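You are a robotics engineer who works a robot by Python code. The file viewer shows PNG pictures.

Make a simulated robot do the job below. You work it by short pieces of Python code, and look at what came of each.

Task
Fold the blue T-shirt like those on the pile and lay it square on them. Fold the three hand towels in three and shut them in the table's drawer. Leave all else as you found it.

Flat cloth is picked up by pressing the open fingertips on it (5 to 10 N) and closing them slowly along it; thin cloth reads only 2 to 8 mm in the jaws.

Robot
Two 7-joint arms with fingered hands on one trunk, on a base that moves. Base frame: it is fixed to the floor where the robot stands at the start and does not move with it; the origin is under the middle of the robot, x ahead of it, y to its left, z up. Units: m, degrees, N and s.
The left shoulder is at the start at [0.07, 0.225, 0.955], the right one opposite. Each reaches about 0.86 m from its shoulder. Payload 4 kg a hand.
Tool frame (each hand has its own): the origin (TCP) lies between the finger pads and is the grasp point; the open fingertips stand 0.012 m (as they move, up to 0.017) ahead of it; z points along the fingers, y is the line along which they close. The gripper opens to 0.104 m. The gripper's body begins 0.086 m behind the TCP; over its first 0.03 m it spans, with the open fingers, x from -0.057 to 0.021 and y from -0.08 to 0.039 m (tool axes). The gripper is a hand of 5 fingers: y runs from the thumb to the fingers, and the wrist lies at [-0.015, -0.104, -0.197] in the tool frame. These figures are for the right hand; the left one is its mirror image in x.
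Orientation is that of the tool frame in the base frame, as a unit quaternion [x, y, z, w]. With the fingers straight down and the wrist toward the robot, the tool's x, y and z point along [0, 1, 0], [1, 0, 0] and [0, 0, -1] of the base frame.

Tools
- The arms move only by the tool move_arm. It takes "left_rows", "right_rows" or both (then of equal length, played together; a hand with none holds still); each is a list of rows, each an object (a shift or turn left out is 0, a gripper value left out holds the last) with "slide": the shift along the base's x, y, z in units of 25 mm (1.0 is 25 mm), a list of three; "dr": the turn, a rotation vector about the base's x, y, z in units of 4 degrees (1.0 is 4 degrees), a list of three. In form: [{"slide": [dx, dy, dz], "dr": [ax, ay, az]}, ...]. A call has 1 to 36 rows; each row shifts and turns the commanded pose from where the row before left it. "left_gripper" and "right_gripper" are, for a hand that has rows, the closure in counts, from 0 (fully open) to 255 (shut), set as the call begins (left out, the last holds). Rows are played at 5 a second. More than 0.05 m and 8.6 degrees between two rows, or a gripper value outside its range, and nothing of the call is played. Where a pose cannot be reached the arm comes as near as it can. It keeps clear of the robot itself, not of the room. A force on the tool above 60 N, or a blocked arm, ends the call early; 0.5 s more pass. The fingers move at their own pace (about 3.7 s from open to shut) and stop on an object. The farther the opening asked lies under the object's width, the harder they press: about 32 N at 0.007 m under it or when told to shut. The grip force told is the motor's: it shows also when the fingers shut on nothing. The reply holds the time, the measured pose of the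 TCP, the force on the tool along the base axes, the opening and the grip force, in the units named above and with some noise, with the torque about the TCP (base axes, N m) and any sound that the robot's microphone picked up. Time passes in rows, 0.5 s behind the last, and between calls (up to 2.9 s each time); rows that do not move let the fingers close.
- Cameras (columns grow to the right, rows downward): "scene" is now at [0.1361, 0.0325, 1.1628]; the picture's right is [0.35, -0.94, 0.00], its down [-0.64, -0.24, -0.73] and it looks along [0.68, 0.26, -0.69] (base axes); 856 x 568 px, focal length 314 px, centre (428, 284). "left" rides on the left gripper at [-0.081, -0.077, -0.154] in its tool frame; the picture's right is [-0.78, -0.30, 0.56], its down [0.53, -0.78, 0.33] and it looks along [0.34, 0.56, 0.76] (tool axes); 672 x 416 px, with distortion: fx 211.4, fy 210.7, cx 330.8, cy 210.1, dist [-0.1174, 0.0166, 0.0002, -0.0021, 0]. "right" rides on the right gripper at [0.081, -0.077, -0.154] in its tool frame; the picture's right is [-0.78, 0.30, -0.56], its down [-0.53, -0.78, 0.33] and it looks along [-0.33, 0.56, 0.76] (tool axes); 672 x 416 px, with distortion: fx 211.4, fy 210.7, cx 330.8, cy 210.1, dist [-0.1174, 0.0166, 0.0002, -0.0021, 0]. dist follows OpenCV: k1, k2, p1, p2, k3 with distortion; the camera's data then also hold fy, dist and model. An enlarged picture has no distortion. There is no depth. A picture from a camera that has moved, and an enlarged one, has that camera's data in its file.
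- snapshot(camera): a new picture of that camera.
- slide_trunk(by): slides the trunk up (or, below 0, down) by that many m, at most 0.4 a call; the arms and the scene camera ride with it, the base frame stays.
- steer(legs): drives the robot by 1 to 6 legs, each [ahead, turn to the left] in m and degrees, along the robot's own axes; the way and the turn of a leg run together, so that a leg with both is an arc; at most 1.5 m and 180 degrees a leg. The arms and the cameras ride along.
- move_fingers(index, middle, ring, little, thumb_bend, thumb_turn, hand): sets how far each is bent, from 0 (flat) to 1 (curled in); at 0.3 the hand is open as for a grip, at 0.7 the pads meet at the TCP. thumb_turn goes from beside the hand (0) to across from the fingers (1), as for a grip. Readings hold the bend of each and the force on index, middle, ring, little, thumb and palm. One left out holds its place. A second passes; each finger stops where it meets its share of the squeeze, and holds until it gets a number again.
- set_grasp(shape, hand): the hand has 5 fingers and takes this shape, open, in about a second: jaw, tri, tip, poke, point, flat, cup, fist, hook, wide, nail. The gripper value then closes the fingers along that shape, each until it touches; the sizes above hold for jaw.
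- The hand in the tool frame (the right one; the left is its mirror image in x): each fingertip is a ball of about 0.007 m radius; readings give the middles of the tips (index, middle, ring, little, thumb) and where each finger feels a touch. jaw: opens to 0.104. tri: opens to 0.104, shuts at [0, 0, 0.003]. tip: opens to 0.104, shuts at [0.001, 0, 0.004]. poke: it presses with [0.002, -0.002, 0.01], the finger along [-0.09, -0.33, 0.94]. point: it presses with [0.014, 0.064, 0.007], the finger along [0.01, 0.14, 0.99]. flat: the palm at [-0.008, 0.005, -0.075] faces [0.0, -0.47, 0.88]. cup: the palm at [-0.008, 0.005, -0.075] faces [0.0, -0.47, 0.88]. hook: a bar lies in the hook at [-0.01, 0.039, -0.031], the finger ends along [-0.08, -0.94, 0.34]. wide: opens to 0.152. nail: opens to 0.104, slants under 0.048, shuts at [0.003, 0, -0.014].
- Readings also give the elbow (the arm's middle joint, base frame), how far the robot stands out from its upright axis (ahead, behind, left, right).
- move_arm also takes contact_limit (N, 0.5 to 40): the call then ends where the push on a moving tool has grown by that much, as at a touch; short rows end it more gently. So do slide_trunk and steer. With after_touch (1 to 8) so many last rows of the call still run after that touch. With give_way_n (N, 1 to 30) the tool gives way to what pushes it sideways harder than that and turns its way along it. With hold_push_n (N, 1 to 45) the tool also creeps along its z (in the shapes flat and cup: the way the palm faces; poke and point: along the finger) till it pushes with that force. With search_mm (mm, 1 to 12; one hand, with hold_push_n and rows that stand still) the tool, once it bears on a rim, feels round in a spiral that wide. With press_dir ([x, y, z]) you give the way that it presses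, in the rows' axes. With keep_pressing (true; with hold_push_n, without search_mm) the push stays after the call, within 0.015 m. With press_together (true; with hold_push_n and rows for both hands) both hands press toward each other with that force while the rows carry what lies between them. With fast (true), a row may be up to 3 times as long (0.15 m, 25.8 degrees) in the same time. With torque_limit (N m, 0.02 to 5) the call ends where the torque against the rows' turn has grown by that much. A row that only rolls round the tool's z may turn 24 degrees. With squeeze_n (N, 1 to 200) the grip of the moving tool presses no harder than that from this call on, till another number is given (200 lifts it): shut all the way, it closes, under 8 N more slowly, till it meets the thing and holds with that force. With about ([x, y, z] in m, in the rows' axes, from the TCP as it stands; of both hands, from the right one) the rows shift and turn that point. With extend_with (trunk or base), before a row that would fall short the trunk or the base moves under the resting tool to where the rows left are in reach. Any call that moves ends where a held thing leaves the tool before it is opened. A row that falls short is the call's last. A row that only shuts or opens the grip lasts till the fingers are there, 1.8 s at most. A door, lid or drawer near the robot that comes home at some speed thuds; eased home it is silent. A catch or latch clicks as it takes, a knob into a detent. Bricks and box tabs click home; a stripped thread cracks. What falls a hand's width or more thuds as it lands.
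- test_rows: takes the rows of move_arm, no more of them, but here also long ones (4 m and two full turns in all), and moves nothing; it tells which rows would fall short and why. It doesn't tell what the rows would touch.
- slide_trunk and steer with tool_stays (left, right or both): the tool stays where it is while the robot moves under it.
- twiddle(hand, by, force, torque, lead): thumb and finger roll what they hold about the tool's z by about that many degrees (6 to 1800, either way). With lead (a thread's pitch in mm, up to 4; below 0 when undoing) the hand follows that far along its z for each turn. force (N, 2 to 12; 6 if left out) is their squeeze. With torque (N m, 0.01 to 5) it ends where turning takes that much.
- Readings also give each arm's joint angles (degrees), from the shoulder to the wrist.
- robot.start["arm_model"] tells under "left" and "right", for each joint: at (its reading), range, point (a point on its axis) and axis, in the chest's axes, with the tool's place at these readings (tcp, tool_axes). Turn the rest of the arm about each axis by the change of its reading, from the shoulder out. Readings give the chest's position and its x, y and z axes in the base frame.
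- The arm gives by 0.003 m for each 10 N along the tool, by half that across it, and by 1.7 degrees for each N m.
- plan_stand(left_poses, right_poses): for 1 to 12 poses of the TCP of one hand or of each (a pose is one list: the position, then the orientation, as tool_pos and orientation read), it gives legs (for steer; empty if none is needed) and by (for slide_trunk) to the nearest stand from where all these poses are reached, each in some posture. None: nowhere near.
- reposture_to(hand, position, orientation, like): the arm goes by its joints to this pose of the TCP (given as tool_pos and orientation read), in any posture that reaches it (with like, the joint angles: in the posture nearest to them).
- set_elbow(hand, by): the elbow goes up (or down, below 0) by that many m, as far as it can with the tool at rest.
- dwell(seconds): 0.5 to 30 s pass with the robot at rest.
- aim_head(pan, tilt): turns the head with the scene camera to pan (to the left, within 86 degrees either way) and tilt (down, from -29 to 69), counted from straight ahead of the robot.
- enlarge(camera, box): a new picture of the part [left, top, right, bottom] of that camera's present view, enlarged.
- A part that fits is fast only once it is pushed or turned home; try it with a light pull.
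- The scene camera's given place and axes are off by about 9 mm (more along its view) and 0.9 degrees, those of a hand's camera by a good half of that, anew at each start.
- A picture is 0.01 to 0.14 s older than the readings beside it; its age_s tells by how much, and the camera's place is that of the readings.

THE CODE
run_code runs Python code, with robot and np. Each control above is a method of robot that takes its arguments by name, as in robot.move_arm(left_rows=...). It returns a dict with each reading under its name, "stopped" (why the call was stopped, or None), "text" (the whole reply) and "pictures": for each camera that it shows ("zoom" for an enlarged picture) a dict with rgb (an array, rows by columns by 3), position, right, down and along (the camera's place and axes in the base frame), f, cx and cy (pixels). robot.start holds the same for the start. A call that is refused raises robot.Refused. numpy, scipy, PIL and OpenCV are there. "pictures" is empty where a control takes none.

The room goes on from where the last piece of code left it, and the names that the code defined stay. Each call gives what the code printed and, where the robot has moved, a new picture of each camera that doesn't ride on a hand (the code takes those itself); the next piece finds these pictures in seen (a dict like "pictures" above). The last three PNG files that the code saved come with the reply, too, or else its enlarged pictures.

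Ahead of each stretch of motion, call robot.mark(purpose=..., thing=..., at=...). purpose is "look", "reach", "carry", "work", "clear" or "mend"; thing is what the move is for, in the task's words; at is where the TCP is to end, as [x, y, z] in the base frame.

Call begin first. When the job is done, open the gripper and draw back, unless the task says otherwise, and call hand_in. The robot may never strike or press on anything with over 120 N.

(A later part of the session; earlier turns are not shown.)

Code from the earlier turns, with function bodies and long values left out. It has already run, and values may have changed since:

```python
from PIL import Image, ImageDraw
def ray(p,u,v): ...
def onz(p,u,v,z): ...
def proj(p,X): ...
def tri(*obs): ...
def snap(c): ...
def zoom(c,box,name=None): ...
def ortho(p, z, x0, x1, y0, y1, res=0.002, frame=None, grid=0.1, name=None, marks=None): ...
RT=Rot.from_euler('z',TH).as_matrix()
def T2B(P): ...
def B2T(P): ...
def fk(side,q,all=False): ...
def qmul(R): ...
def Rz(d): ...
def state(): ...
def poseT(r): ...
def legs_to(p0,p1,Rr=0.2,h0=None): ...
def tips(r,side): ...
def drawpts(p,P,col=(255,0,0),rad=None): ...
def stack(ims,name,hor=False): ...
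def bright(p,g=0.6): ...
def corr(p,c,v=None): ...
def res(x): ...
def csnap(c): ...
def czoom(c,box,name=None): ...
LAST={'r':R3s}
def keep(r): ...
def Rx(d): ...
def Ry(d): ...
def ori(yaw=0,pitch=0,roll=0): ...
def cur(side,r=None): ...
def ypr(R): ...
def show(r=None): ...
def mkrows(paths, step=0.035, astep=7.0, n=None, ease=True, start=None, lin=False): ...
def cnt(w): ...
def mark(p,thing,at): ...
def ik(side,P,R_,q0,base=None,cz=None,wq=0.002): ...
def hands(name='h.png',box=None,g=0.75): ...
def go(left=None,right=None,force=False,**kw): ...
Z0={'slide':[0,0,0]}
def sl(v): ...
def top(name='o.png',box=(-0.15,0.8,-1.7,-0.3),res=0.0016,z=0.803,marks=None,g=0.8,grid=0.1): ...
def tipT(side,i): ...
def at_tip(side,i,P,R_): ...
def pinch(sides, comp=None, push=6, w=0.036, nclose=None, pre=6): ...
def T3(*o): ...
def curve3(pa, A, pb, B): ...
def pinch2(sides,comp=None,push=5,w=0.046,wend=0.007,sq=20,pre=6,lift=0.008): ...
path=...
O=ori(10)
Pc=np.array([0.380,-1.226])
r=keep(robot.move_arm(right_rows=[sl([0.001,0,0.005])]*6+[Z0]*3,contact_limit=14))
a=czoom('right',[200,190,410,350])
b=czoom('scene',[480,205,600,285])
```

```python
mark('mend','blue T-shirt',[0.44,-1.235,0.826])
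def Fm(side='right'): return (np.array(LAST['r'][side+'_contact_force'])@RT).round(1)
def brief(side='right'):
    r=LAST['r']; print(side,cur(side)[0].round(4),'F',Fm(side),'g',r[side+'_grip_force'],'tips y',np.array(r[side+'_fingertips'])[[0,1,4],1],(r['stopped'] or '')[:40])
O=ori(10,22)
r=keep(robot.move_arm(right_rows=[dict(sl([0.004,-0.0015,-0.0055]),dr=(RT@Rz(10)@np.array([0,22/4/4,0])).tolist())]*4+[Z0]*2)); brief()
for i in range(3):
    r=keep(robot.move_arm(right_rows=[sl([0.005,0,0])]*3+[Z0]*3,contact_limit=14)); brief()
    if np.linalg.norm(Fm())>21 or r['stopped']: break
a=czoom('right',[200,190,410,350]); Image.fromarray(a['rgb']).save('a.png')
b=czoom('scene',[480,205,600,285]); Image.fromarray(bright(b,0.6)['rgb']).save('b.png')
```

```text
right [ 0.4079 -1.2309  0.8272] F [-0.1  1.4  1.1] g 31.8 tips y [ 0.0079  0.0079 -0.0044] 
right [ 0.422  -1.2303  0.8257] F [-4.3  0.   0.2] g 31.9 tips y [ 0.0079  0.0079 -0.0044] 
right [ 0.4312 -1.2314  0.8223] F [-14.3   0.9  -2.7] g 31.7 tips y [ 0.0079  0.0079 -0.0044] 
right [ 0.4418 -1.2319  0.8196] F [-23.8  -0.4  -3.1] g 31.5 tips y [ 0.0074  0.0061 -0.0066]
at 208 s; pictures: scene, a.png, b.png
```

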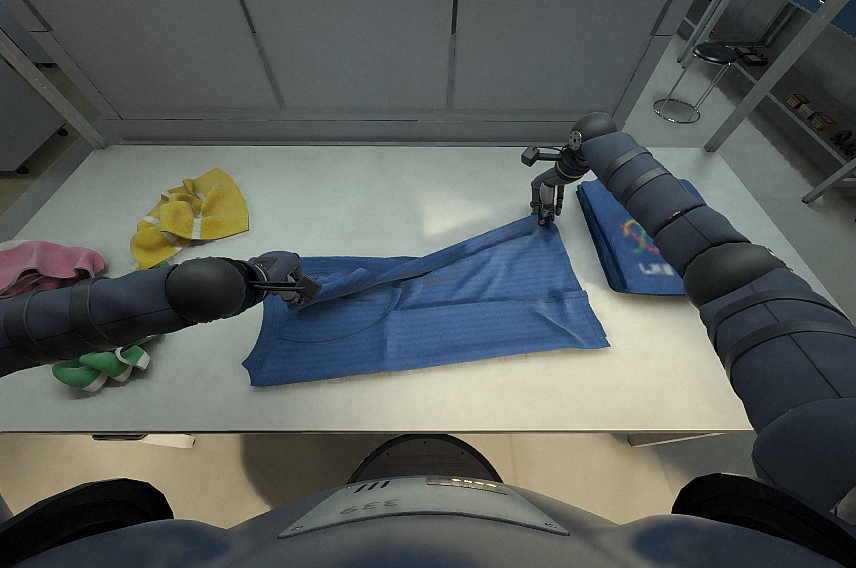

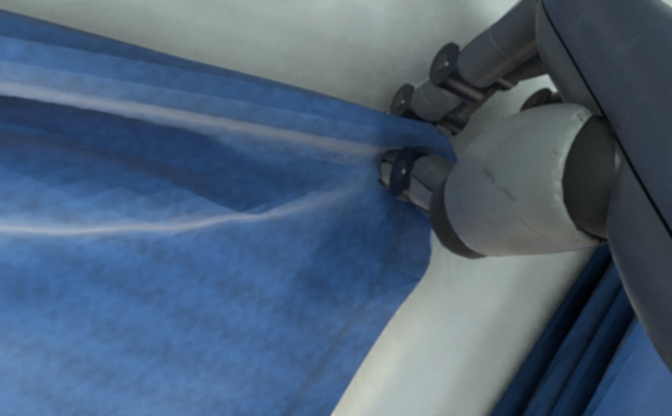

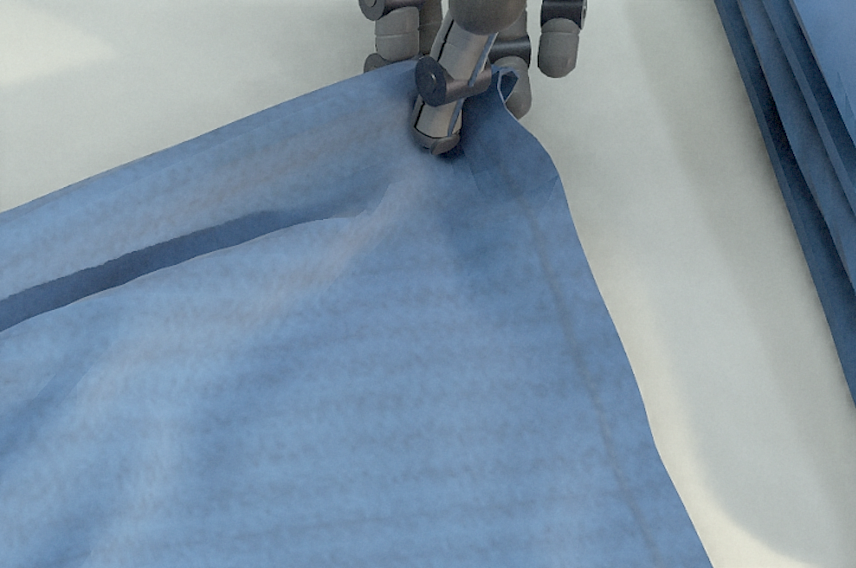

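```python
mark('mend','blue T-shirt',[0.395,-1.234,0.87])
r=go(right=[([0.415,-1.232,0.826],ori(10,15)),([0.398,-1.234,0.83],ori(10,-36))],step=0.01,astep=6,still=2,quiet=True); brief()
for i in range(6):
    r=keep(robot.move_arm(right_rows=[sl([0,0,0.005])]*2+[Z0]*3)); brief()
    if np.linalg.norm(Fm())>27 or r['stopped']: break
a=czoom('right',[200,190,410,350]); Image.fromarray(a['rgb']).save('a.png')
```

```text
right [ 0.4079 -1.2328  0.8341] F [-1.3 -1.5 -7.2] g 32.1 tips y [ 0.0074  0.0061 -0.0049] 
right [ 0.4071 -1.234   0.8394] F [ -3.7  -2.4 -16. ] g 32.1 tips y [ 0.0074  0.0056 -0.0064] 
right [ 0.4071 -1.2347  0.8423] F [ -4.6  -2.4 -25.1] g 32.4 tips y [ 0.0074  0.0056 -0.0064] 
right [ 0.4071 -1.2346  0.8503] F [ -2.   -2.2 -25.9] g 32.3 tips y [ 0.0029  0.0016 -0.0108] 
right [ 0.4074 -1.2354  0.8555] F [ -2.5  -3.  -34.5] g 32.2 tips y [ 0.0017  0.0009 -0.0132]
at 217 s; pictures: scene, a.png
```

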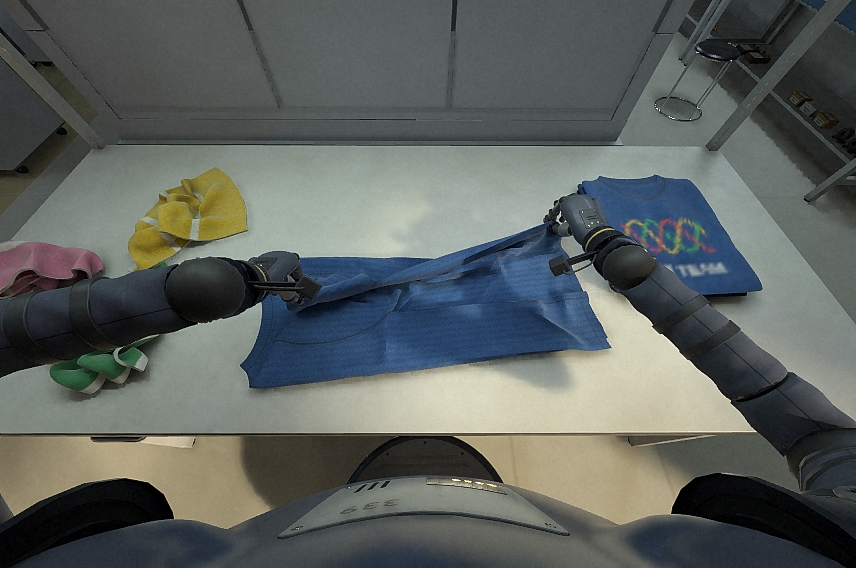

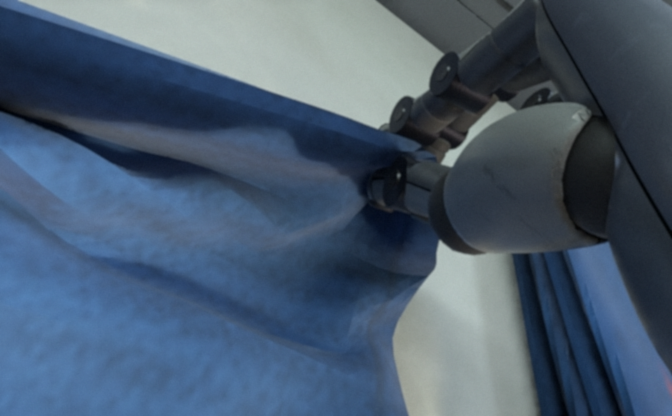

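```python
rv=(RT@Rz(10)@np.array([0,8/4/2,0])).tolist()
r=keep(robot.move_arm(right_rows=[dict(sl([-0.002,0,0.004]),dr=rv)]*2+[Z0]*3)); brief()
for i in range(4):
    f=np.linalg.norm(Fm())
    if f>49 or f<12 or r['stopped']: break
    r=keep(robot.move_arm(right_rows=[sl([0,0,0.004])]*2+[Z0]*3)); brief()
a=czoom('right',[200,190,410,350]); Image.fromarray(a['rgb']).save('a.png')
b=czoom('scene',[480,195,600,275]); Image.fromarray(bright(b,0.6)['rgb']).save('b.png')
print(r['text'].split('\n')[-4:])
```

```text
right [ 0.4051 -1.2363  0.8581] F [  0.6  -2.9 -39.6] g 32.1 tips y [ 0.0017  0.0009 -0.0132] 
right [ 0.4071 -1.2336  0.8812] F [ -0.3  -2.1 -27.6] g 31.7 tips y [ 0.0014 -0.0005 -0.0109] 
right [ 0.4068 -1.2336  0.89  ] F [  1.   -3.2 -28.7] g 31.9 tips y [ 0.0014 -0.0005 -0.0109] 
right [ 0.4049 -1.2319  0.9102] F [ 4.5 -0.3 -2.1] g 20.4 tips y [ 0.0029  0.0042 -0.0039] stopped in row 5 (right hand): the held 
['chest position: [0.649, -0.5871, 1.1865]', 'chest axes: [[0.9434, 0.3317, 0.0005], [-0.3317, 0.9434, -0.0005], [-0.0006, 0.0003, 1.0]]', 'head pan, tilt: [0.0, 57.9]', 'stopped in row 5 (right hand): the held thing left the tool; the commanded pose is now the measured one']
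at 222 s; pictures: scene, a.png, b.png
```

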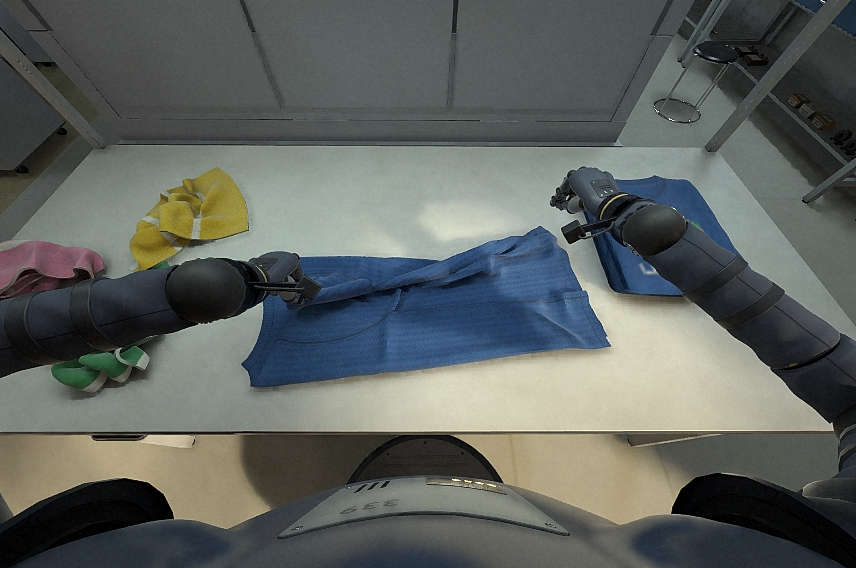

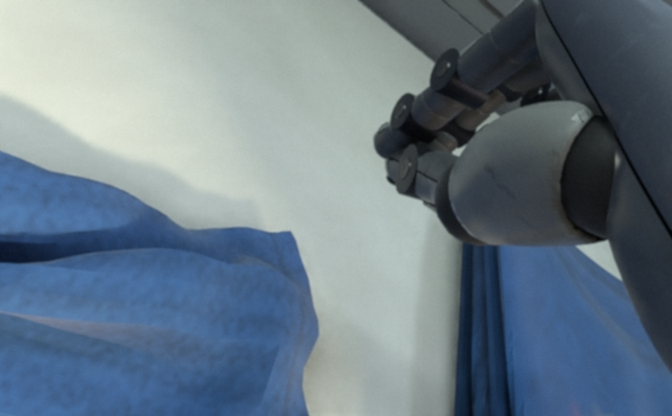

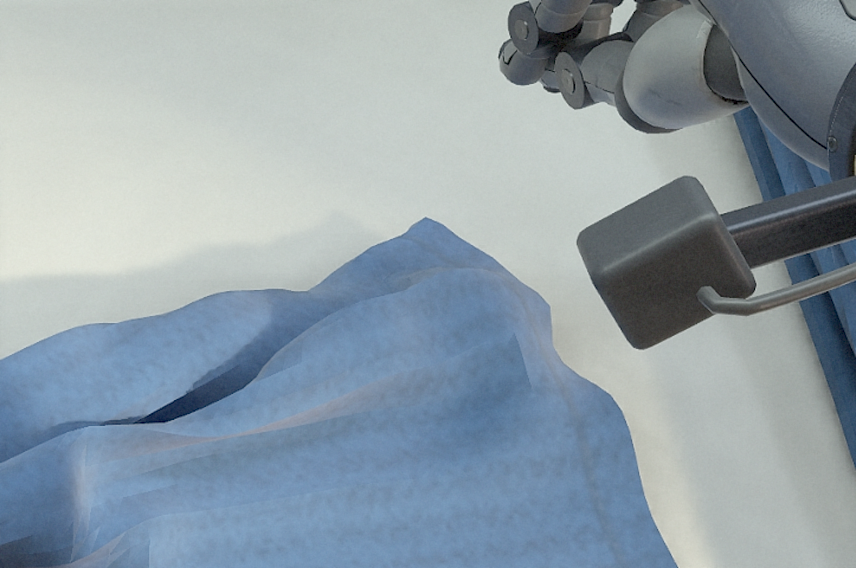

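```python
top('o2.png',box=(0.1,0.55,-1.4,-0.85),res=0.0006,z=0.808,grid=0.05)
mark('look','blue T-shirt',[-0.075,-1.47,0.70])
path=[([0.27,-1.42,0.96],ori(0,-15)),([0.02,-1.50,0.93],ori(0,-20)),([-0.07,-1.50,0.82],ori(0,-45)),([-0.075,-1.47,0.70],ori(0,-60))]
r=go(right=path,rg=cnt(0.04))
p=csnap('right'); uv=proj(p,T2B([0.40,-1.24,0.775])); print(uv)
drawpts(bright(p,0.6),[T2B([0.40,-1.24,0.775])]).save('a.png')
z=czoom('right',[uv[0]-56,uv[1]-35,uv[0]+56,uv[1]+35]); drawpts(bright(z,0.6),[T2B([0.40,-1.24,0.775])]).save('b.png')
```

```text
t 228.0 stopped: None | base [-0.204 -0.96   0.2  ] chest z 1.1869
  left [ 0.2162 -0.7335  0.8621] ypr [0.1 0.  0. ] F [ 0.6 -2.   1.1] w 0.0 g 31.8 ff [0.0, 0.1, 0.0, 0.0, 0.0, 0.1] q [50.9, 67.4, -77.3, 136.5, 26.9, -72.8, 76.2] elb [-0.02 -0.44  1.1 ]
  right [-0.0748 -1.4707  0.6998] ypr [ -0.4 -60.1  -0. ] F [ 3.3 -0.4  0.7] w 0.0403 g 0.1 ff [0.1, 0.0, 0.0, 0.1, 0.0, 0.0] q [-26.1, 5.2, 76.4, 53.9, 126.4, -96.8, -122.8] elb [-0.27 -1.24  0.89]
   ["right joints allow a turn about the tool's z of: [40.0, -60.0]"]
[225.23510101 139.90922729]
at 228 s; pictures: scene, o2.png, a.png, b.png
```

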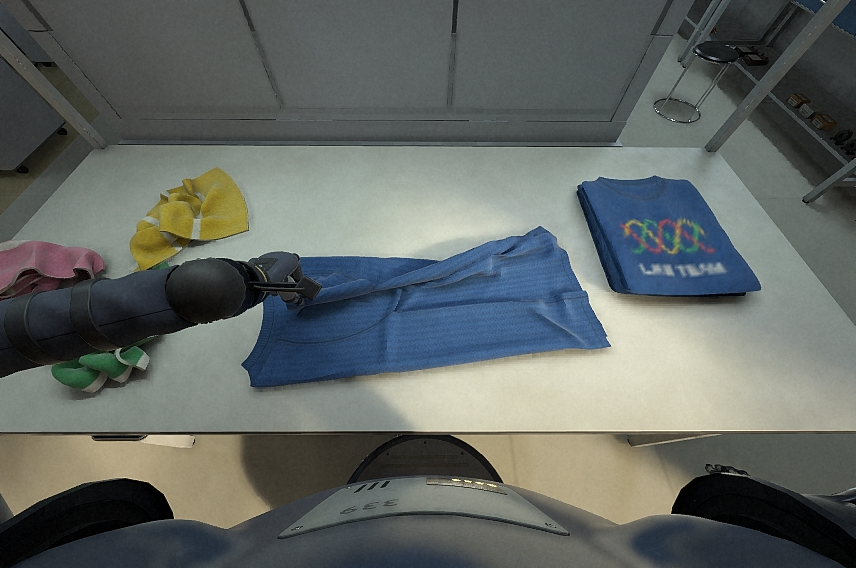

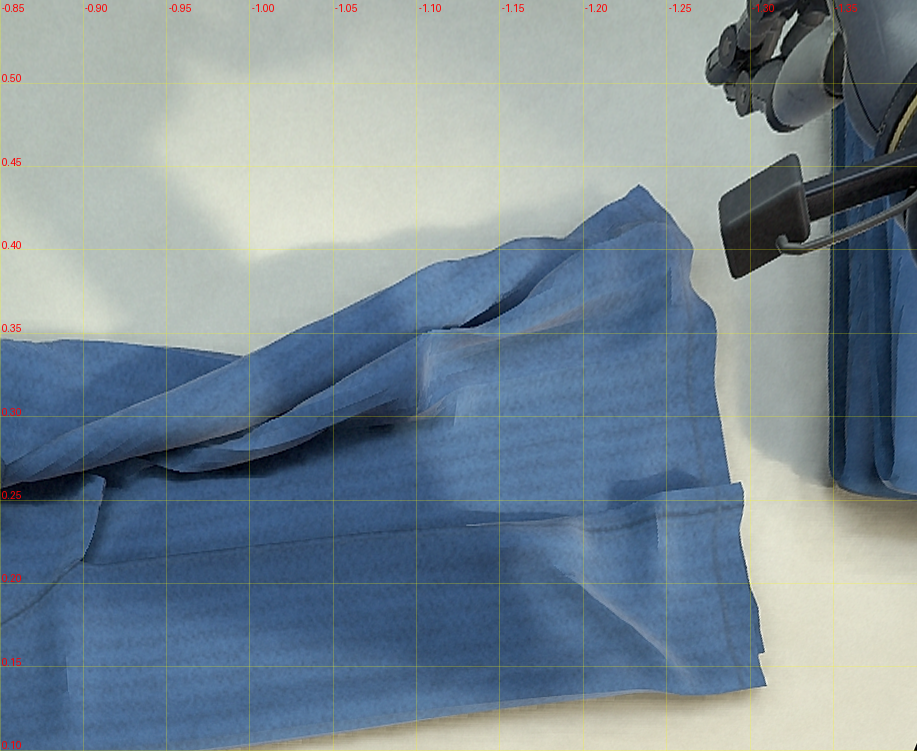

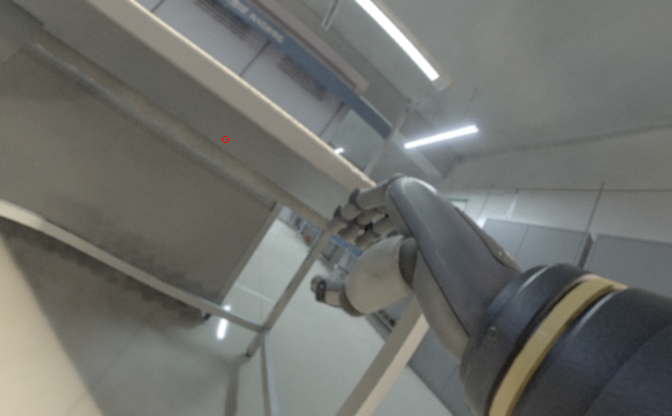

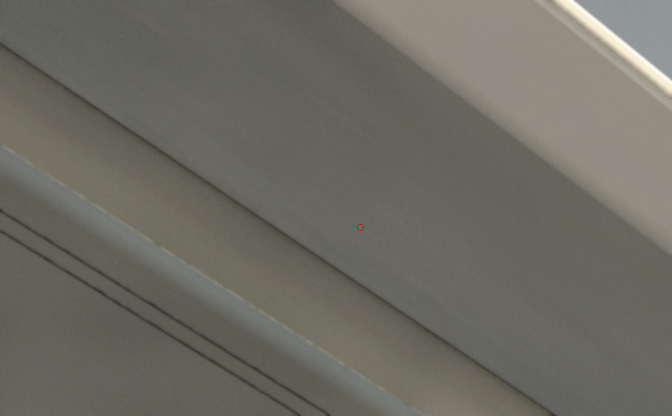

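```python
mark('mend','blue T-shirt',[0.39,-1.23,0.88])
path=[([-0.07,-1.50,0.82],ori(0,-45)),([-0.03,-1.50,0.92],ori(0,-25)),([0.12,-1.47,0.95],ori(0,-15))]
r=go(right=path)
```

```text
t 231.1 stopped: None | base [-0.204 -0.96   0.2  ] chest z 1.1862
  left [ 0.2162 -0.7335  0.8624] ypr [0.1 0.  0. ] F [ 1.1 -0.6  1. ] w 0.0 g 32.1 ff [0.0, 0.0, 0.0, 0.0, 0.1, 0.0] q [51.0, 67.5, -77.2, 136.6, 27.0, -72.9, 76.1] elb [-0.02 -0.44  1.1 ]
  right [ 0.1202 -1.4696  0.9498] ypr [  0.1 -14.8   0.4] F [ 1.3 -1.4 -0.4] w 0.0403 g 0.0 ff [0.0, 0.0, 0.1, 0.0, 0.0, 0.0] q [-43.1, 35.5, 64.2, 126.5, 75.7, -64.9, -15.7] elb [-0.3  -1.39  0.99]
   ["right joints allow a turn about the tool's z of: [90.0, -190.0]"]
at 231 s; pictures: scene
```

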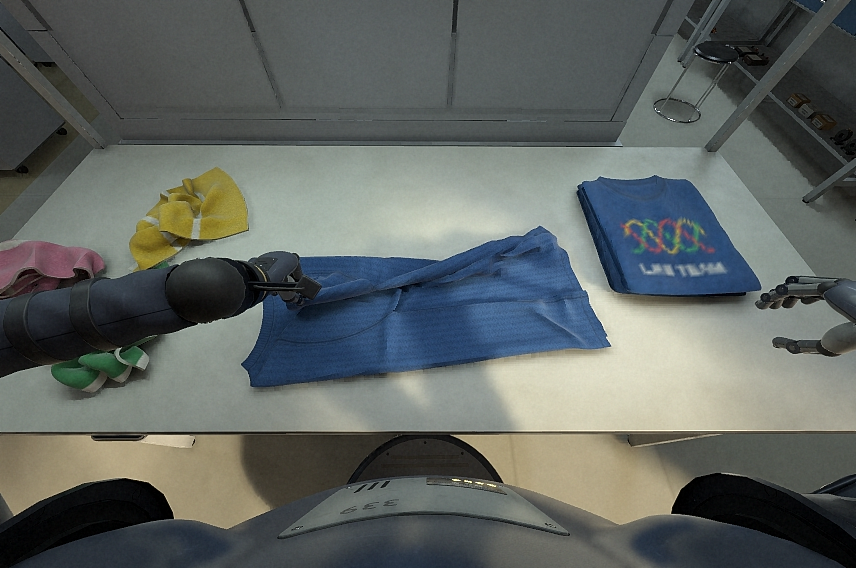

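```python
mark('mend','blue T-shirt',[0.515,-0.72,0.825])
r=go(left=[([0.26,-0.733,0.912],ori()),([0.34,-0.73,0.94],ori()),([0.42,-0.727,0.915],ori()),([0.485,-0.724,0.86],ori()),([0.517,-0.72,0.826],ori(0,-5))],
     right=[([0.19,-1.42,0.96],ori(3,-12)),([0.26,-1.36,0.96],ori(6,-9)),([0.33,-1.30,0.94],ori(9,-6)),([0.38,-1.25,0.91],ori(12,-3)),([0.398,-1.232,0.88],ori(15,0))],step=0.022,rg=cnt(0.066))
top('o2.png',box=(-0.02,0.65,-1.4,-0.5),res=0.001,z=0.808)
```

```text
t 235.5 stopped: None | base [-0.204 -0.96   0.2  ] chest z 1.1865
  left [ 0.5167 -0.7197  0.8255] ypr [-0.1 -4.9 -0. ] F [-0.9 -1.6  0.8] w 0.0 g 32.4 ff [0.0, 0.0, 0.1, 0.0, 0.0, 0.0] q [62.6, 34.4, -72.7, 67.0, 41.8, -48.0, 42.6] elb [ 0.12 -0.57  1.06]
  right [ 0.3982 -1.2319  0.8802] ypr [15.2 -0.1 -0.1] F [ 1.1 -1.   1.7] w 0.0644 g 0.1 ff [0.0, 0.0, 0.1, 0.0, 0.0, 0.1] q [37.2, 44.0, -32.7, 97.1, 46.3, -70.3, 14.7] elb [ 0.03 -1.41  1.  ]
   ["left joints allow a turn about the tool's z of: [60.0, -80.0]", "right joints allow a turn about the tool's z of: [80.0, -130.0]"]
at 235 s; pictures: scene, o2.png
```

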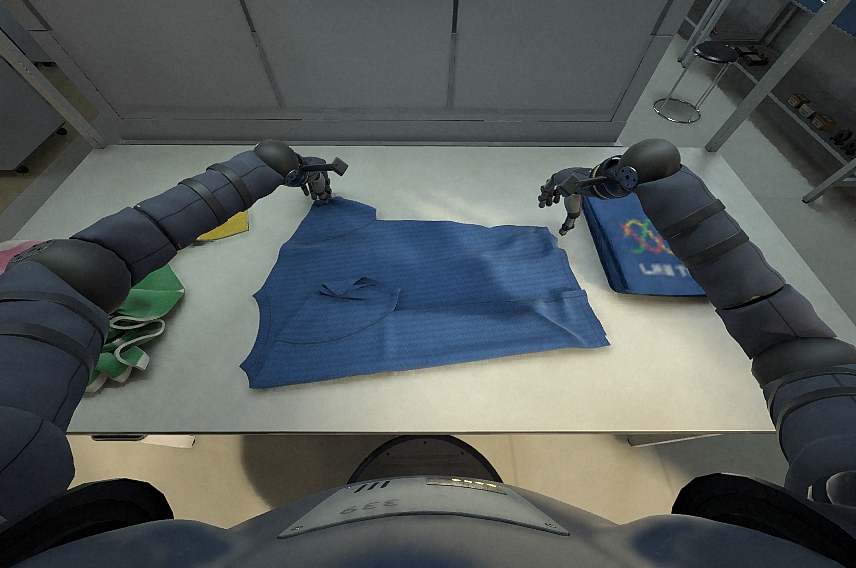

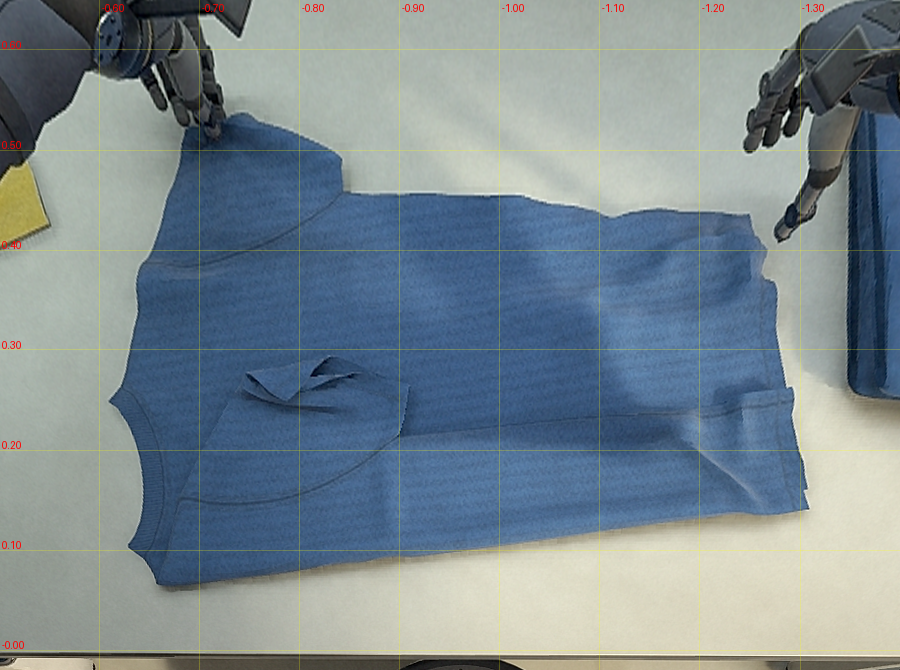

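```python
mark('clear','blue T-shirt',[0.50,-0.74,0.90])
r=keep(robot.move_arm(left_rows=[sl([0.003,0,0])]*6+[Z0]*1,left_gripper=cnt(0.04)))
r=go(left=[([0.535,-0.722,0.86],ori(0,-8)),([0.48,-0.78,0.92],ori(-8,-5))],right=[([0.398,-1.232,0.86],ori(15)),([0.398,-1.232,0.83],ori(15))],step=0.02)
print(B2T(tips(r,'right')).round(4))
hands(box=[230,150,470,380])
```

```text
t 239.2 stopped: None | base [-0.204 -0.96   0.2  ] chest z 1.1866
  left [ 0.4803 -0.7801  0.9205] ypr [-7.8 -5.1  0.1] F [2.  0.7 0.7] w 0.0403 g 0.1 ff [0.0, 0.0, 0.0, 0.0, 0.0, 0.0] q [68.9, 37.8, -71.4, 84.9, 46.0, -60.4, 42.4] elb [ 0.12 -0.55  1.09]
  right [ 0.3987 -1.2324  0.83  ] ypr [15.2 -0.1 -0.1] F [ 0.9 -1.3  3.4] w 0.0644 g 0.1 ff [0.1, 0.0, 0.0, 0.0, 0.0, 0.1] q [33.2, 42.5, -33.9, 93.3, 43.6, -63.8, 13.3] elb [ 0.02 -1.4   0.99]
   ["left joints allow a turn about the tool's z of: [90.0, -120.0]", "right joints allow a turn about the tool's z of: [170.0, -110.0]"]
[[ 0.4361 -1.216   0.8257]
 [ 0.4399 -1.2332  0.8259]
 [ 0.4442 -1.2478  0.8301]
 [ 0.4507 -1.2624  0.8425]
 [ 0.3587 -1.2434  0.827 ]]
at 239 s; pictures: scene, h.png
```

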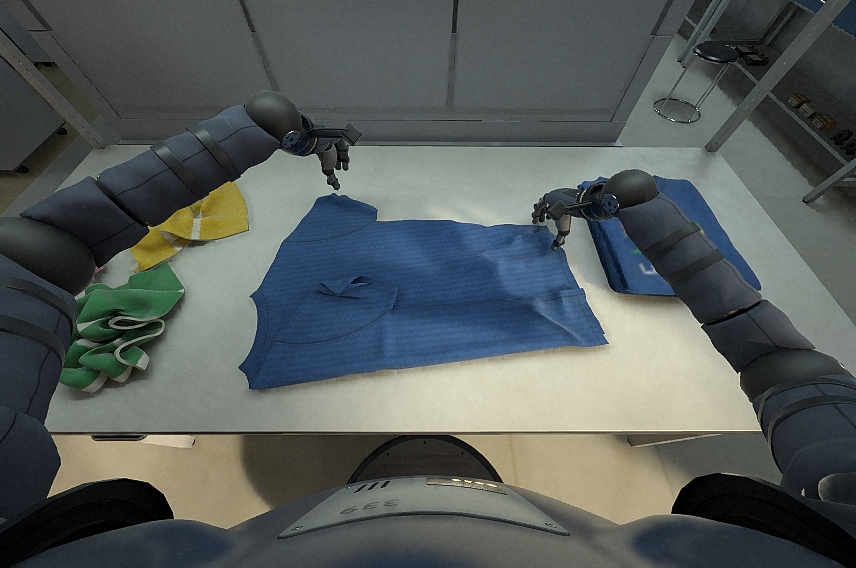

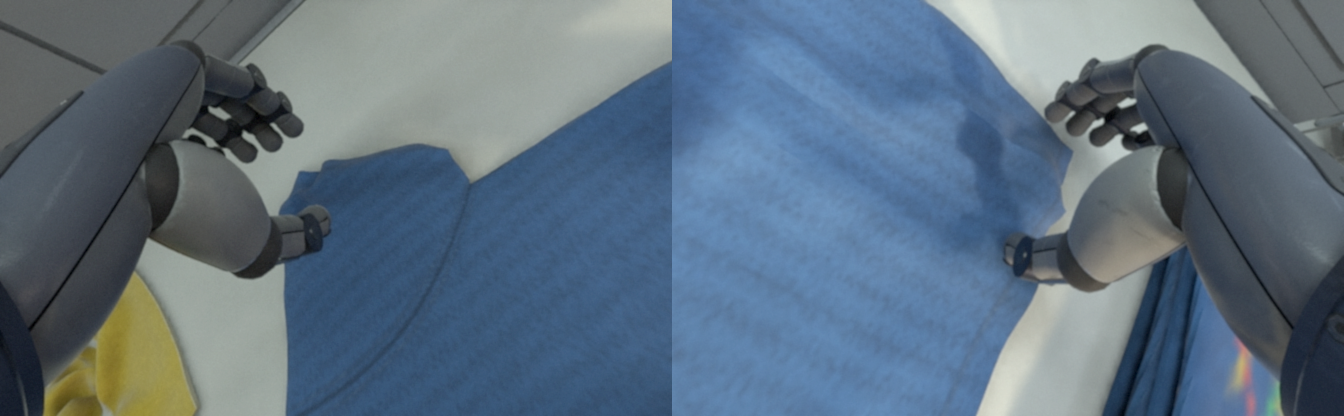

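```python
RP=([0.412,-1.25,0.835],ori(62,-33))
t=go(left=[([0.44,-0.90,0.93],ori(-20,0)),([0.39,-1.13,0.88],ori(-32,0)),([0.385,-1.15,0.815],ori(-32,0)),([0.385,-1.195,0.875],ori(-48,-33))],
     right=[RP,RP,RP,([0.412,-1.25,0.855],ori(62,-33))],test=True,step=0.045)
def handpts(side,P,R_,w=0.0):
    m=-1 if side=='left' else 1
    pts=[((0,-w/2-0.007,0),0.008),((0,-w/4-0.025,-0.04),0.013),((0,-0.04,-0.08),0.02)]
    for x in(0.006,-0.011,-0.028,-0.043):
        pts+=[((x,w/2+0.007,0.0),0.008),((x,w/3+0.03,-0.03),0.009),((x,w/8+0.035,-0.06),0.01),((x,0.025,-0.085),0.014)]
    pts+=[((-0.015,-0.02,-0.11),0.04),((-0.015,-0.065,-0.15),0.045),((-0.015,-0.104,-0.197),0.05),((0.087,-0.087,-0.167),0.028),((0.04,-0.085,-0.17),0.015)]
    return np.array([np.array(P)+R_@(np.array(p)*[m,1,1]) for p,_ in pts]),np.array([r for _,r in pts])
def gap(L,R_,wl=0,wr=0):
    a,ra=handpts('left',*L,wl); b,rb=handpts('right',*R_,wr)
    D=np.linalg.norm(a[:,None]-b[None],axis=2)-ra[:,None]-rb[None]
    return D.min().round(3),np.unravel_index(D.argmin(),D.shape),(a[:,2]-ra).min().round(3),(b[:,2]-rb).min().round(3)
print(gap(([0.385,-1.15,0.815],ori(-32,0)),RP,0.06))
print(gap(([0.385,-1.195,0.875],ori(-48,-33)),([0.412,-1.25,0.855],ori(62,-33))))
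print(gap(([0.385,-1.195,0.875],ori(-60,-33)),([0.412,-1.25,0.855],ori(75,-33))))
print(gap(([0.385,-1.15,0.815],ori(-45,0)),([0.412,-1.25,0.835],ori(75,-33)),0.06))
```

```text
25 rows: every row is in reach
left fingertips at the last pose, as now bent (base frame): [[1.298, -0.632, 0.886], [1.307, -0.617, 0.886], [1.313, -0.601, 0.89], [1.316, -0.586, 0.901], [1.26, -0.604, 0.857]]
right fingertips at the last pose, as now bent (base frame): [[1.323, -0.621, 0.874], [1.34, -0.624, 0.874], [1.355, -0.628, 0.877], [1.37, -0.635, 0.888], [1.318, -0.69, 0.831]]
(np.float64(0.043), (np.int64(5), np.int64(4)), np.float64(0.807), np.float64(0.823))
(np.float64(0.028), (np.int64(4), np.int64(4)), np.float64(0.863), np.float64(0.843))
(np.float64(0.029), (np.int64(4), np.int64(4)), np.float64(0.863), np.float64(0.843))
(np.float64(0.037), (np.int64(5), np.int64(4)), np.float64(0.807), np.float64(0.823))
at 239 s; pictures: scene
```

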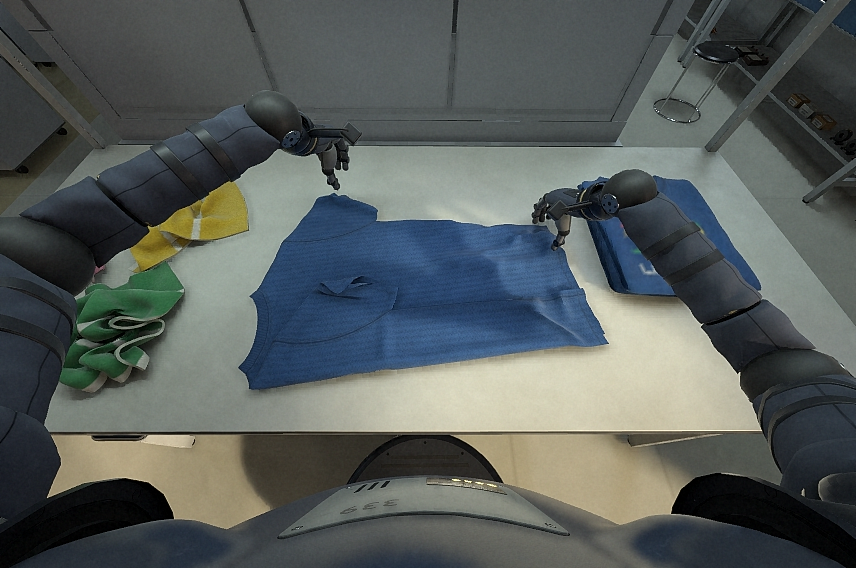

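```python
mark('mend','blue T-shirt',[0.392,-1.23,0.813])
r=go(right=[([0.390,-1.231,0.819],ori(15))],step=0.015,quiet=True)
r=pinch2(['right'],comp={'right':[0.008,0.002,0]},w=0.064,sq=200)
r=go(right=[([0.403,-1.238,0.828],ori(35,-15)),([0.410,-1.248,0.83],ori(62,-33))],step=0.01,astep=6,still=2); brief()
a=czoom('right',[200,190,410,350]); Image.fromarray(a['rgb']).save('a.png')
top('o2.png',box=(0.1,0.55,-1.4,-0.85),res=0.0006,z=0.808,grid=0.05)
```

```text
pressed [('right', array([0.8089, 0.8091, 0.8102]), 3.3)] None
gathered [('right', 0.0006, 1.1, array([ 0.3976, -1.2286,  0.8135]), array([ 0.0033,  0.0047, -0.0173]))]
t 247.3 stopped: None | base [-0.204 -0.96   0.2  ] chest z 1.1866
  left [ 0.48   -0.7798  0.9203] ypr [-7.8 -5.   0.1] F [ 1.  -0.7  1.1] w 0.0403 g 0.0 ff [0.0, 0.0, 0.0, 0.1, 0.0, 0.0] q [68.9, 37.8, -71.4, 84.9, 46.0, -60.4, 42.4] elb [ 0.12 -0.55  1.09]
  right [ 0.3984 -1.2281  0.8185] ypr [14.8  0.1 -0.1] F [ 2.2  1.1 -0.7] w 0.0 g 32.2 ff [0.0, 0.1, 0.0, 0.1, 0.0, 0.0] q [32.5, 41.5, -34.3, 92.4, 42.3, -62.9, 13.9] elb [ 0.02 -1.4   0.98]
   ["right joints allow a turn about the tool's z of: [170.0, -110.0]"]
[('right', [[0.0073, 0.0042, 0.0041], [-0.0143, 0.0045, 0.0054], [0.0001, -0.0131, 0.0031]])]
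t 250.3 stopped: None | base [-0.204 -0.96   0.2  ] chest z 1.1866
  left [ 0.4799 -0.7799  0.9203] ypr [-7.8 -5.   0.1] F [ 0.9 -0.6  1. ] w 0.0403 g 0.2 ff [0.1, 0.0, 0.0, 0.0, 0.0, 0.0] q [68.9, 37.8, -71.4, 84.9, 46.0, -60.4, 42.4] elb [ 0.12 -0.55  1.09]
  right [ 0.4088 -1.2475  0.8281] ypr [ 62.  -33.    0.4] F [-0.1  0.9 -6.5] w 0.0 g 31.8 ff [0.1, 0.0, 0.1, 0.0, 0.1, 0.0] q [32.2, 38.1, -19.7, 58.4, 112.4, -67.8, -85.8] elb [ 0.03 -1.38  0.97]
   ["right joints allow a turn about the tool's z of: [40.0, -50.0]"]
right [ 0.4088 -1.2475  0.8281] F [-0.1  0.9 -6.5] g 31.8 tips y [ 0.0054  0.0025 -0.0122]
at 250 s; pictures: scene, a.png, o2.png
```

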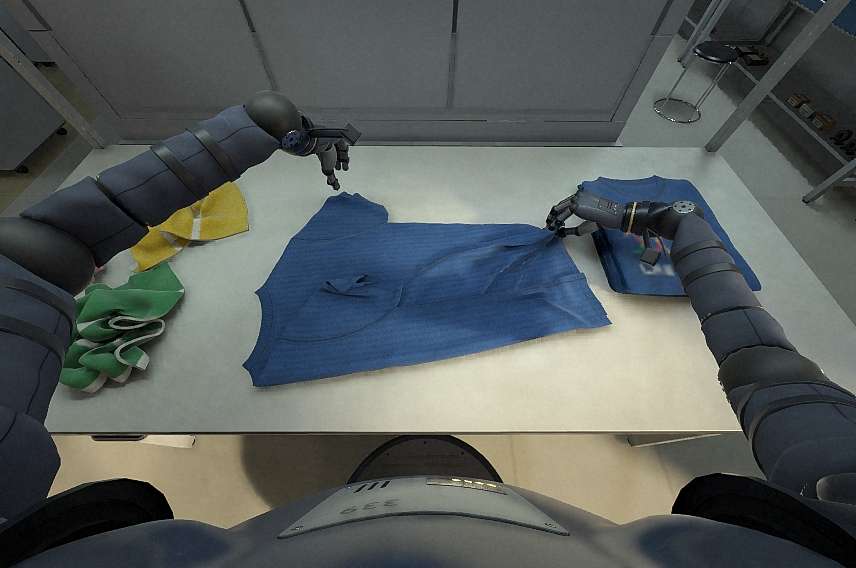

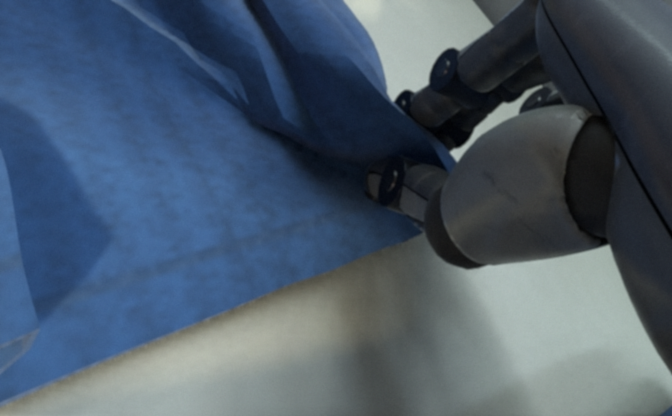

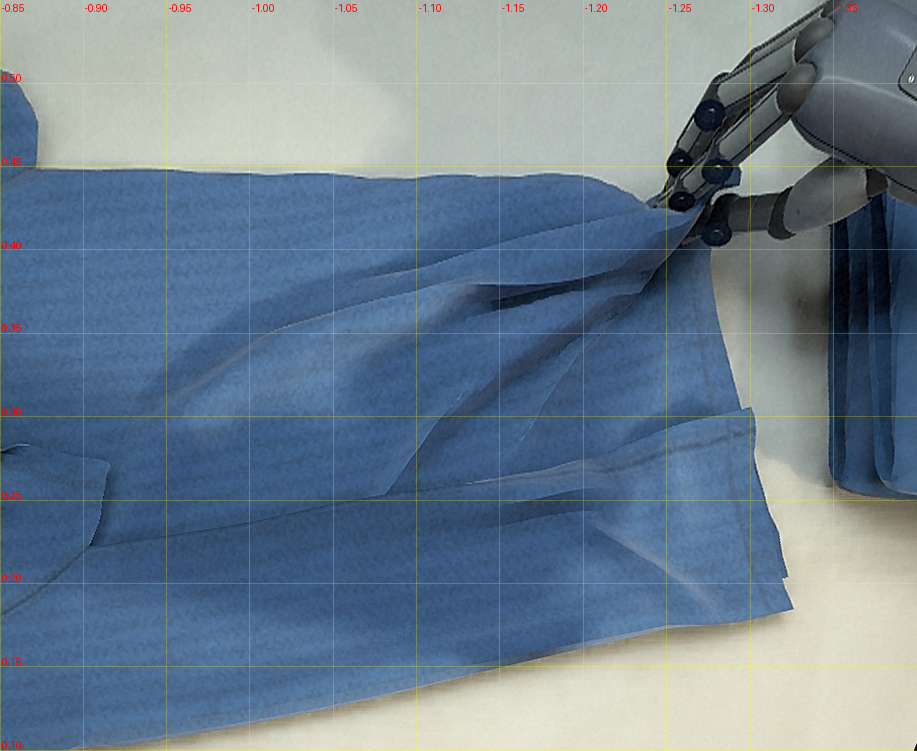

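```python
show()
LP=np.array([0.398,-1.158]); OL=ori(-28,0)
print(gap(([*LP,0.815],OL),cur('right'),0.066))
mark('mend','blue T-shirt',[*LP,0.815])
r=go(left=[([0.44,-0.93,0.93],ori(-18,0)),([0.40,-1.135,0.885],OL),([*LP,0.85],OL),([*LP,0.821],OL)],lg=cnt(0.064),step=0.028)
print(B2T(tips(r,'left')).round(4))
hands(box=[230,150,470,380])
```

```text
t 250.3 stopped: None | base [-0.204 -0.96   0.2  ] chest z 1.1866
  left [ 0.4799 -0.7799  0.9203] ypr [-7.8 -5.   0.1] F [ 0.9 -0.6  1. ] w 0.0403 g 0.2 ff [0.1, 0.0, 0.0, 0.0, 0.0, 0.0] q [68.9, 37.8, -71.4, 84.9, 46.0, -60.4, 42.4] elb [ 0.12 -0.55  1.09]
  right [ 0.4088 -1.2475  0.8281] ypr [ 62.  -33.    0.4] F [-0.1  0.9 -6.5] w 0.0 g 31.8 ff [0.1, 0.0, 0.1, 0.0, 0.1, 0.0] q [32.2, 38.1, -19.7, 58.4, 112.4, -67.8, -85.8] elb [ 0.03 -1.38  0.97]
   ["right joints allow a turn about the tool's z of: [40.0, -50.0]"]
(np.float64(0.04), (np.int64(5), np.int64(4)), np.float64(0.807), np.float64(0.816))
t 254.3 stopped: None | base [-0.204 -0.96   0.2  ] chest z 1.1865
  left [ 0.3981 -1.1583  0.8212] ypr [-27.9  -0.2  -0.1] F [ 0.8 -0.5  2.7] w 0.0633 g 0.1 ff [0.1, 0.0, 0.0, 0.0, 0.0, 0.0] q [69.0, -12.6, -89.6, 50.8, 44.1, -52.9, 47.9] elb [ 0.16 -0.83  1.07]
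  right [ 0.4088 -1.2477  0.8281] ypr [ 62.  -33.    0.4] F [-1.4  1.2 -5.4] w 0.0 g 32.2 ff [0.0, 0.0, 0.0, 0.0, 0.0, 0.0] q [32.2, 38.1, -19.7, 58.5, 112.3, -67.8, -85.8] elb [ 0.03 -1.38  0.97]
   ["left joints allow a turn about the tool's z of: [50.0, -20.0]"]
[[ 0.4297 -1.1817  0.8172]
 [ 0.4376 -1.1665  0.8178]
 [ 0.4455 -1.1516  0.821 ]
 [ 0.4544 -1.1395  0.8333]
 [ 0.3616 -1.1399  0.8182]]
at 254 s; pictures: scene, h.png
```

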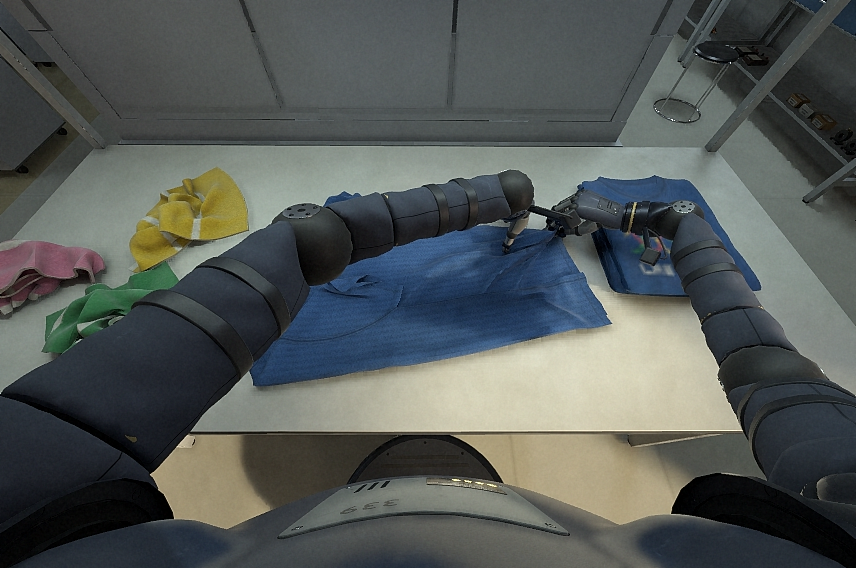

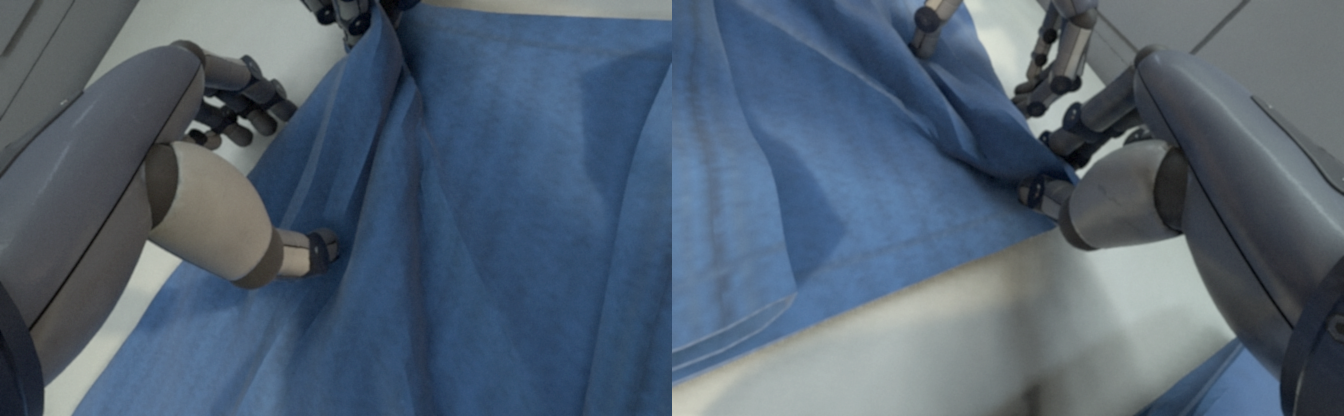

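```python
r=keep(robot.move_arm(left_rows=[sl([-0.002,0.001,-0.002])]*2))
r=pinch2(['left'],w=0.064,sq=200)
hands(box=[230,150,470,380])
```

```text
pressed [('left', array([0.81  , 0.8105, 0.811 ]), 4.2)] None
gathered [('left', 0.0039, 0.5, array([ 0.3937, -1.1563,  0.8137]), array([ 0.0065,  0.0041, -0.0114]))]
t 262.6 stopped: None | base [-0.204 -0.96   0.2  ] chest z 1.1865
  left [ 0.3942 -1.156   0.82  ] ypr [-27.9  -0.2  -0.1] F [ 0.2 -2.2 -1. ] w 0.0 g 31.8 ff [0.0, 0.0, 0.0, 0.1, 0.1, 0.0] q [68.7, -11.7, -89.5, 52.7, 43.1, -53.5, 48.9] elb [ 0.17 -0.82  1.07]
  right [ 0.4088 -1.2476  0.8282] ypr [ 62.  -33.    0.4] F [-1.3  1.7 -5.4] w 0.0 g 31.9 ff [0.0, 0.1, 0.0, 0.0, 0.0, 0.0] q [32.2, 38.1, -19.7, 58.4, 112.3, -67.8, -85.8] elb [ 0.03 -1.38  0.97]
   ["left joints allow a turn about the tool's z of: [50.0, -20.0]"]
[('left', [[-0.0067, 0.0062, 0.0049], [0.011, 0.0007, 0.0025], [-0.0017, -0.008, 0.0021]])]
at 263 s; pictures: scene, h.png
```

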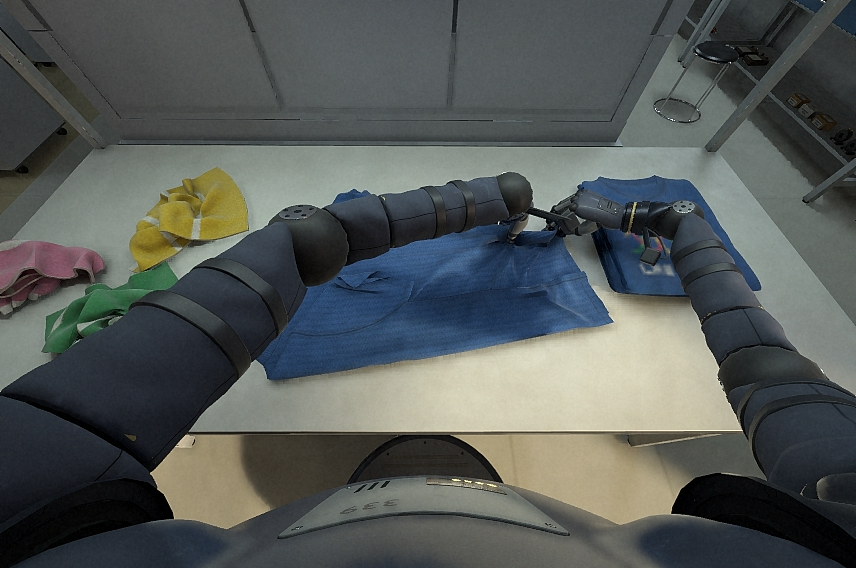

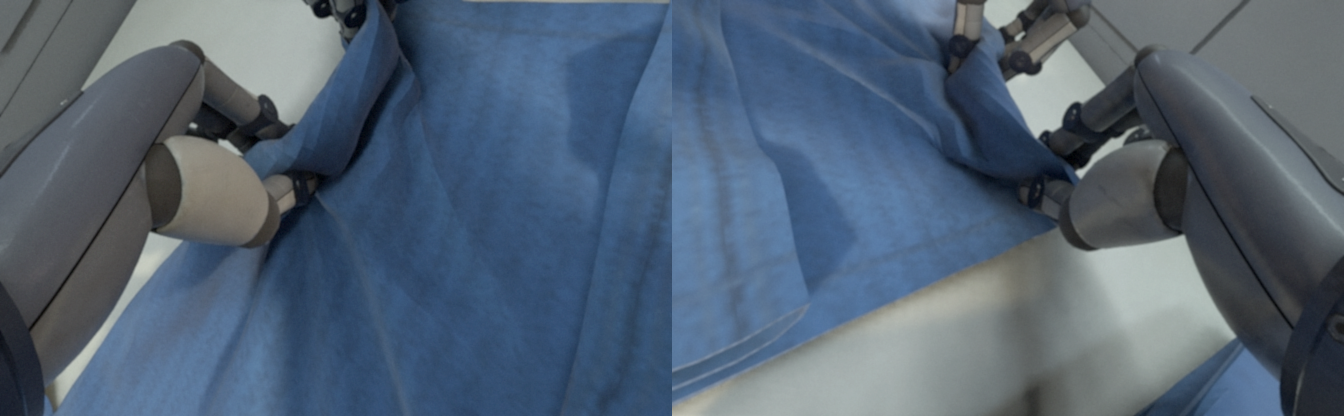

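```python
A=np.array([0.405,-1.245,0.80])
Rfin=([0.409,-1.249,0.85],ori(62,-33))
for P,o in [([0.385,-1.205,0.888],(-48,-52)),([0.38,-1.215,0.89],(-45,-50)),([0.375,-1.215,0.888],(-40,-52)),([0.385,-1.21,0.89],(-50,-45))]:
    O=ori(*o); d=A-P; L=np.linalg.norm(d)
    q,e,ea=ik('left',P,O,np.array(LAST['r']['left_joint angles']))
    pts=fk('left',q,True)[2]
    print(P,o,'len',L.round(3),'vert',(-d[2]/L).round(2),'wrap',np.degrees(np.arccos(O[:,2]@d/L)).round(),gap((P,O),Rfin),gap((P,O),cur('right'))[0],q.round(),round(e,1),'elbow z',(pts[3][2]+1.1865).round(2))
```

```text
[0.385, -1.205, 0.888] (-48, -52) len 0.099 vert 0.89 wrap 27.0 (np.float64(0.019), (np.int64(3), np.int64(4)), np.float64(0.874), np.float64(0.838)) 0.023 [ 32.  -8. -51.  69.  -2.  -7.  21.] 0.0 elbow z 0.92
[0.38, -1.215, 0.89] (-45, -50) len 0.098 vert 0.92 wrap 27.0 (np.float64(0.016), (np.int64(7), np.int64(4)), np.float64(0.877), np.float64(0.838)) 0.017 [ 30. -11. -50.  70. -13. -12.  29.] 0.0 elbow z 0.91
[0.375, -1.215, 0.888] (-40, -52) len 0.098 vert 0.9 wrap 26.0 (np.float64(0.02), (np.int64(7), np.int64(4)), np.float64(0.874), np.float64(0.838)) 0.02 [ 54.  -3. -91.  71. -46. -38. 106.] 0.0 elbow z 0.99
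[0.385, -1.21, 0.89] (-50, -45) len 0.099 vert 0.91 wrap 22.0 (np.float64(0.015), (np.int64(3), np.int64(4)), np.float64(0.877), np.float64(0.838)) 0.018 [ 42.  -4. -63.  70.  -2. -15.  37.] 0.0 elbow z 0.95
at 263 s; pictures: none, as the robot has not moved
```

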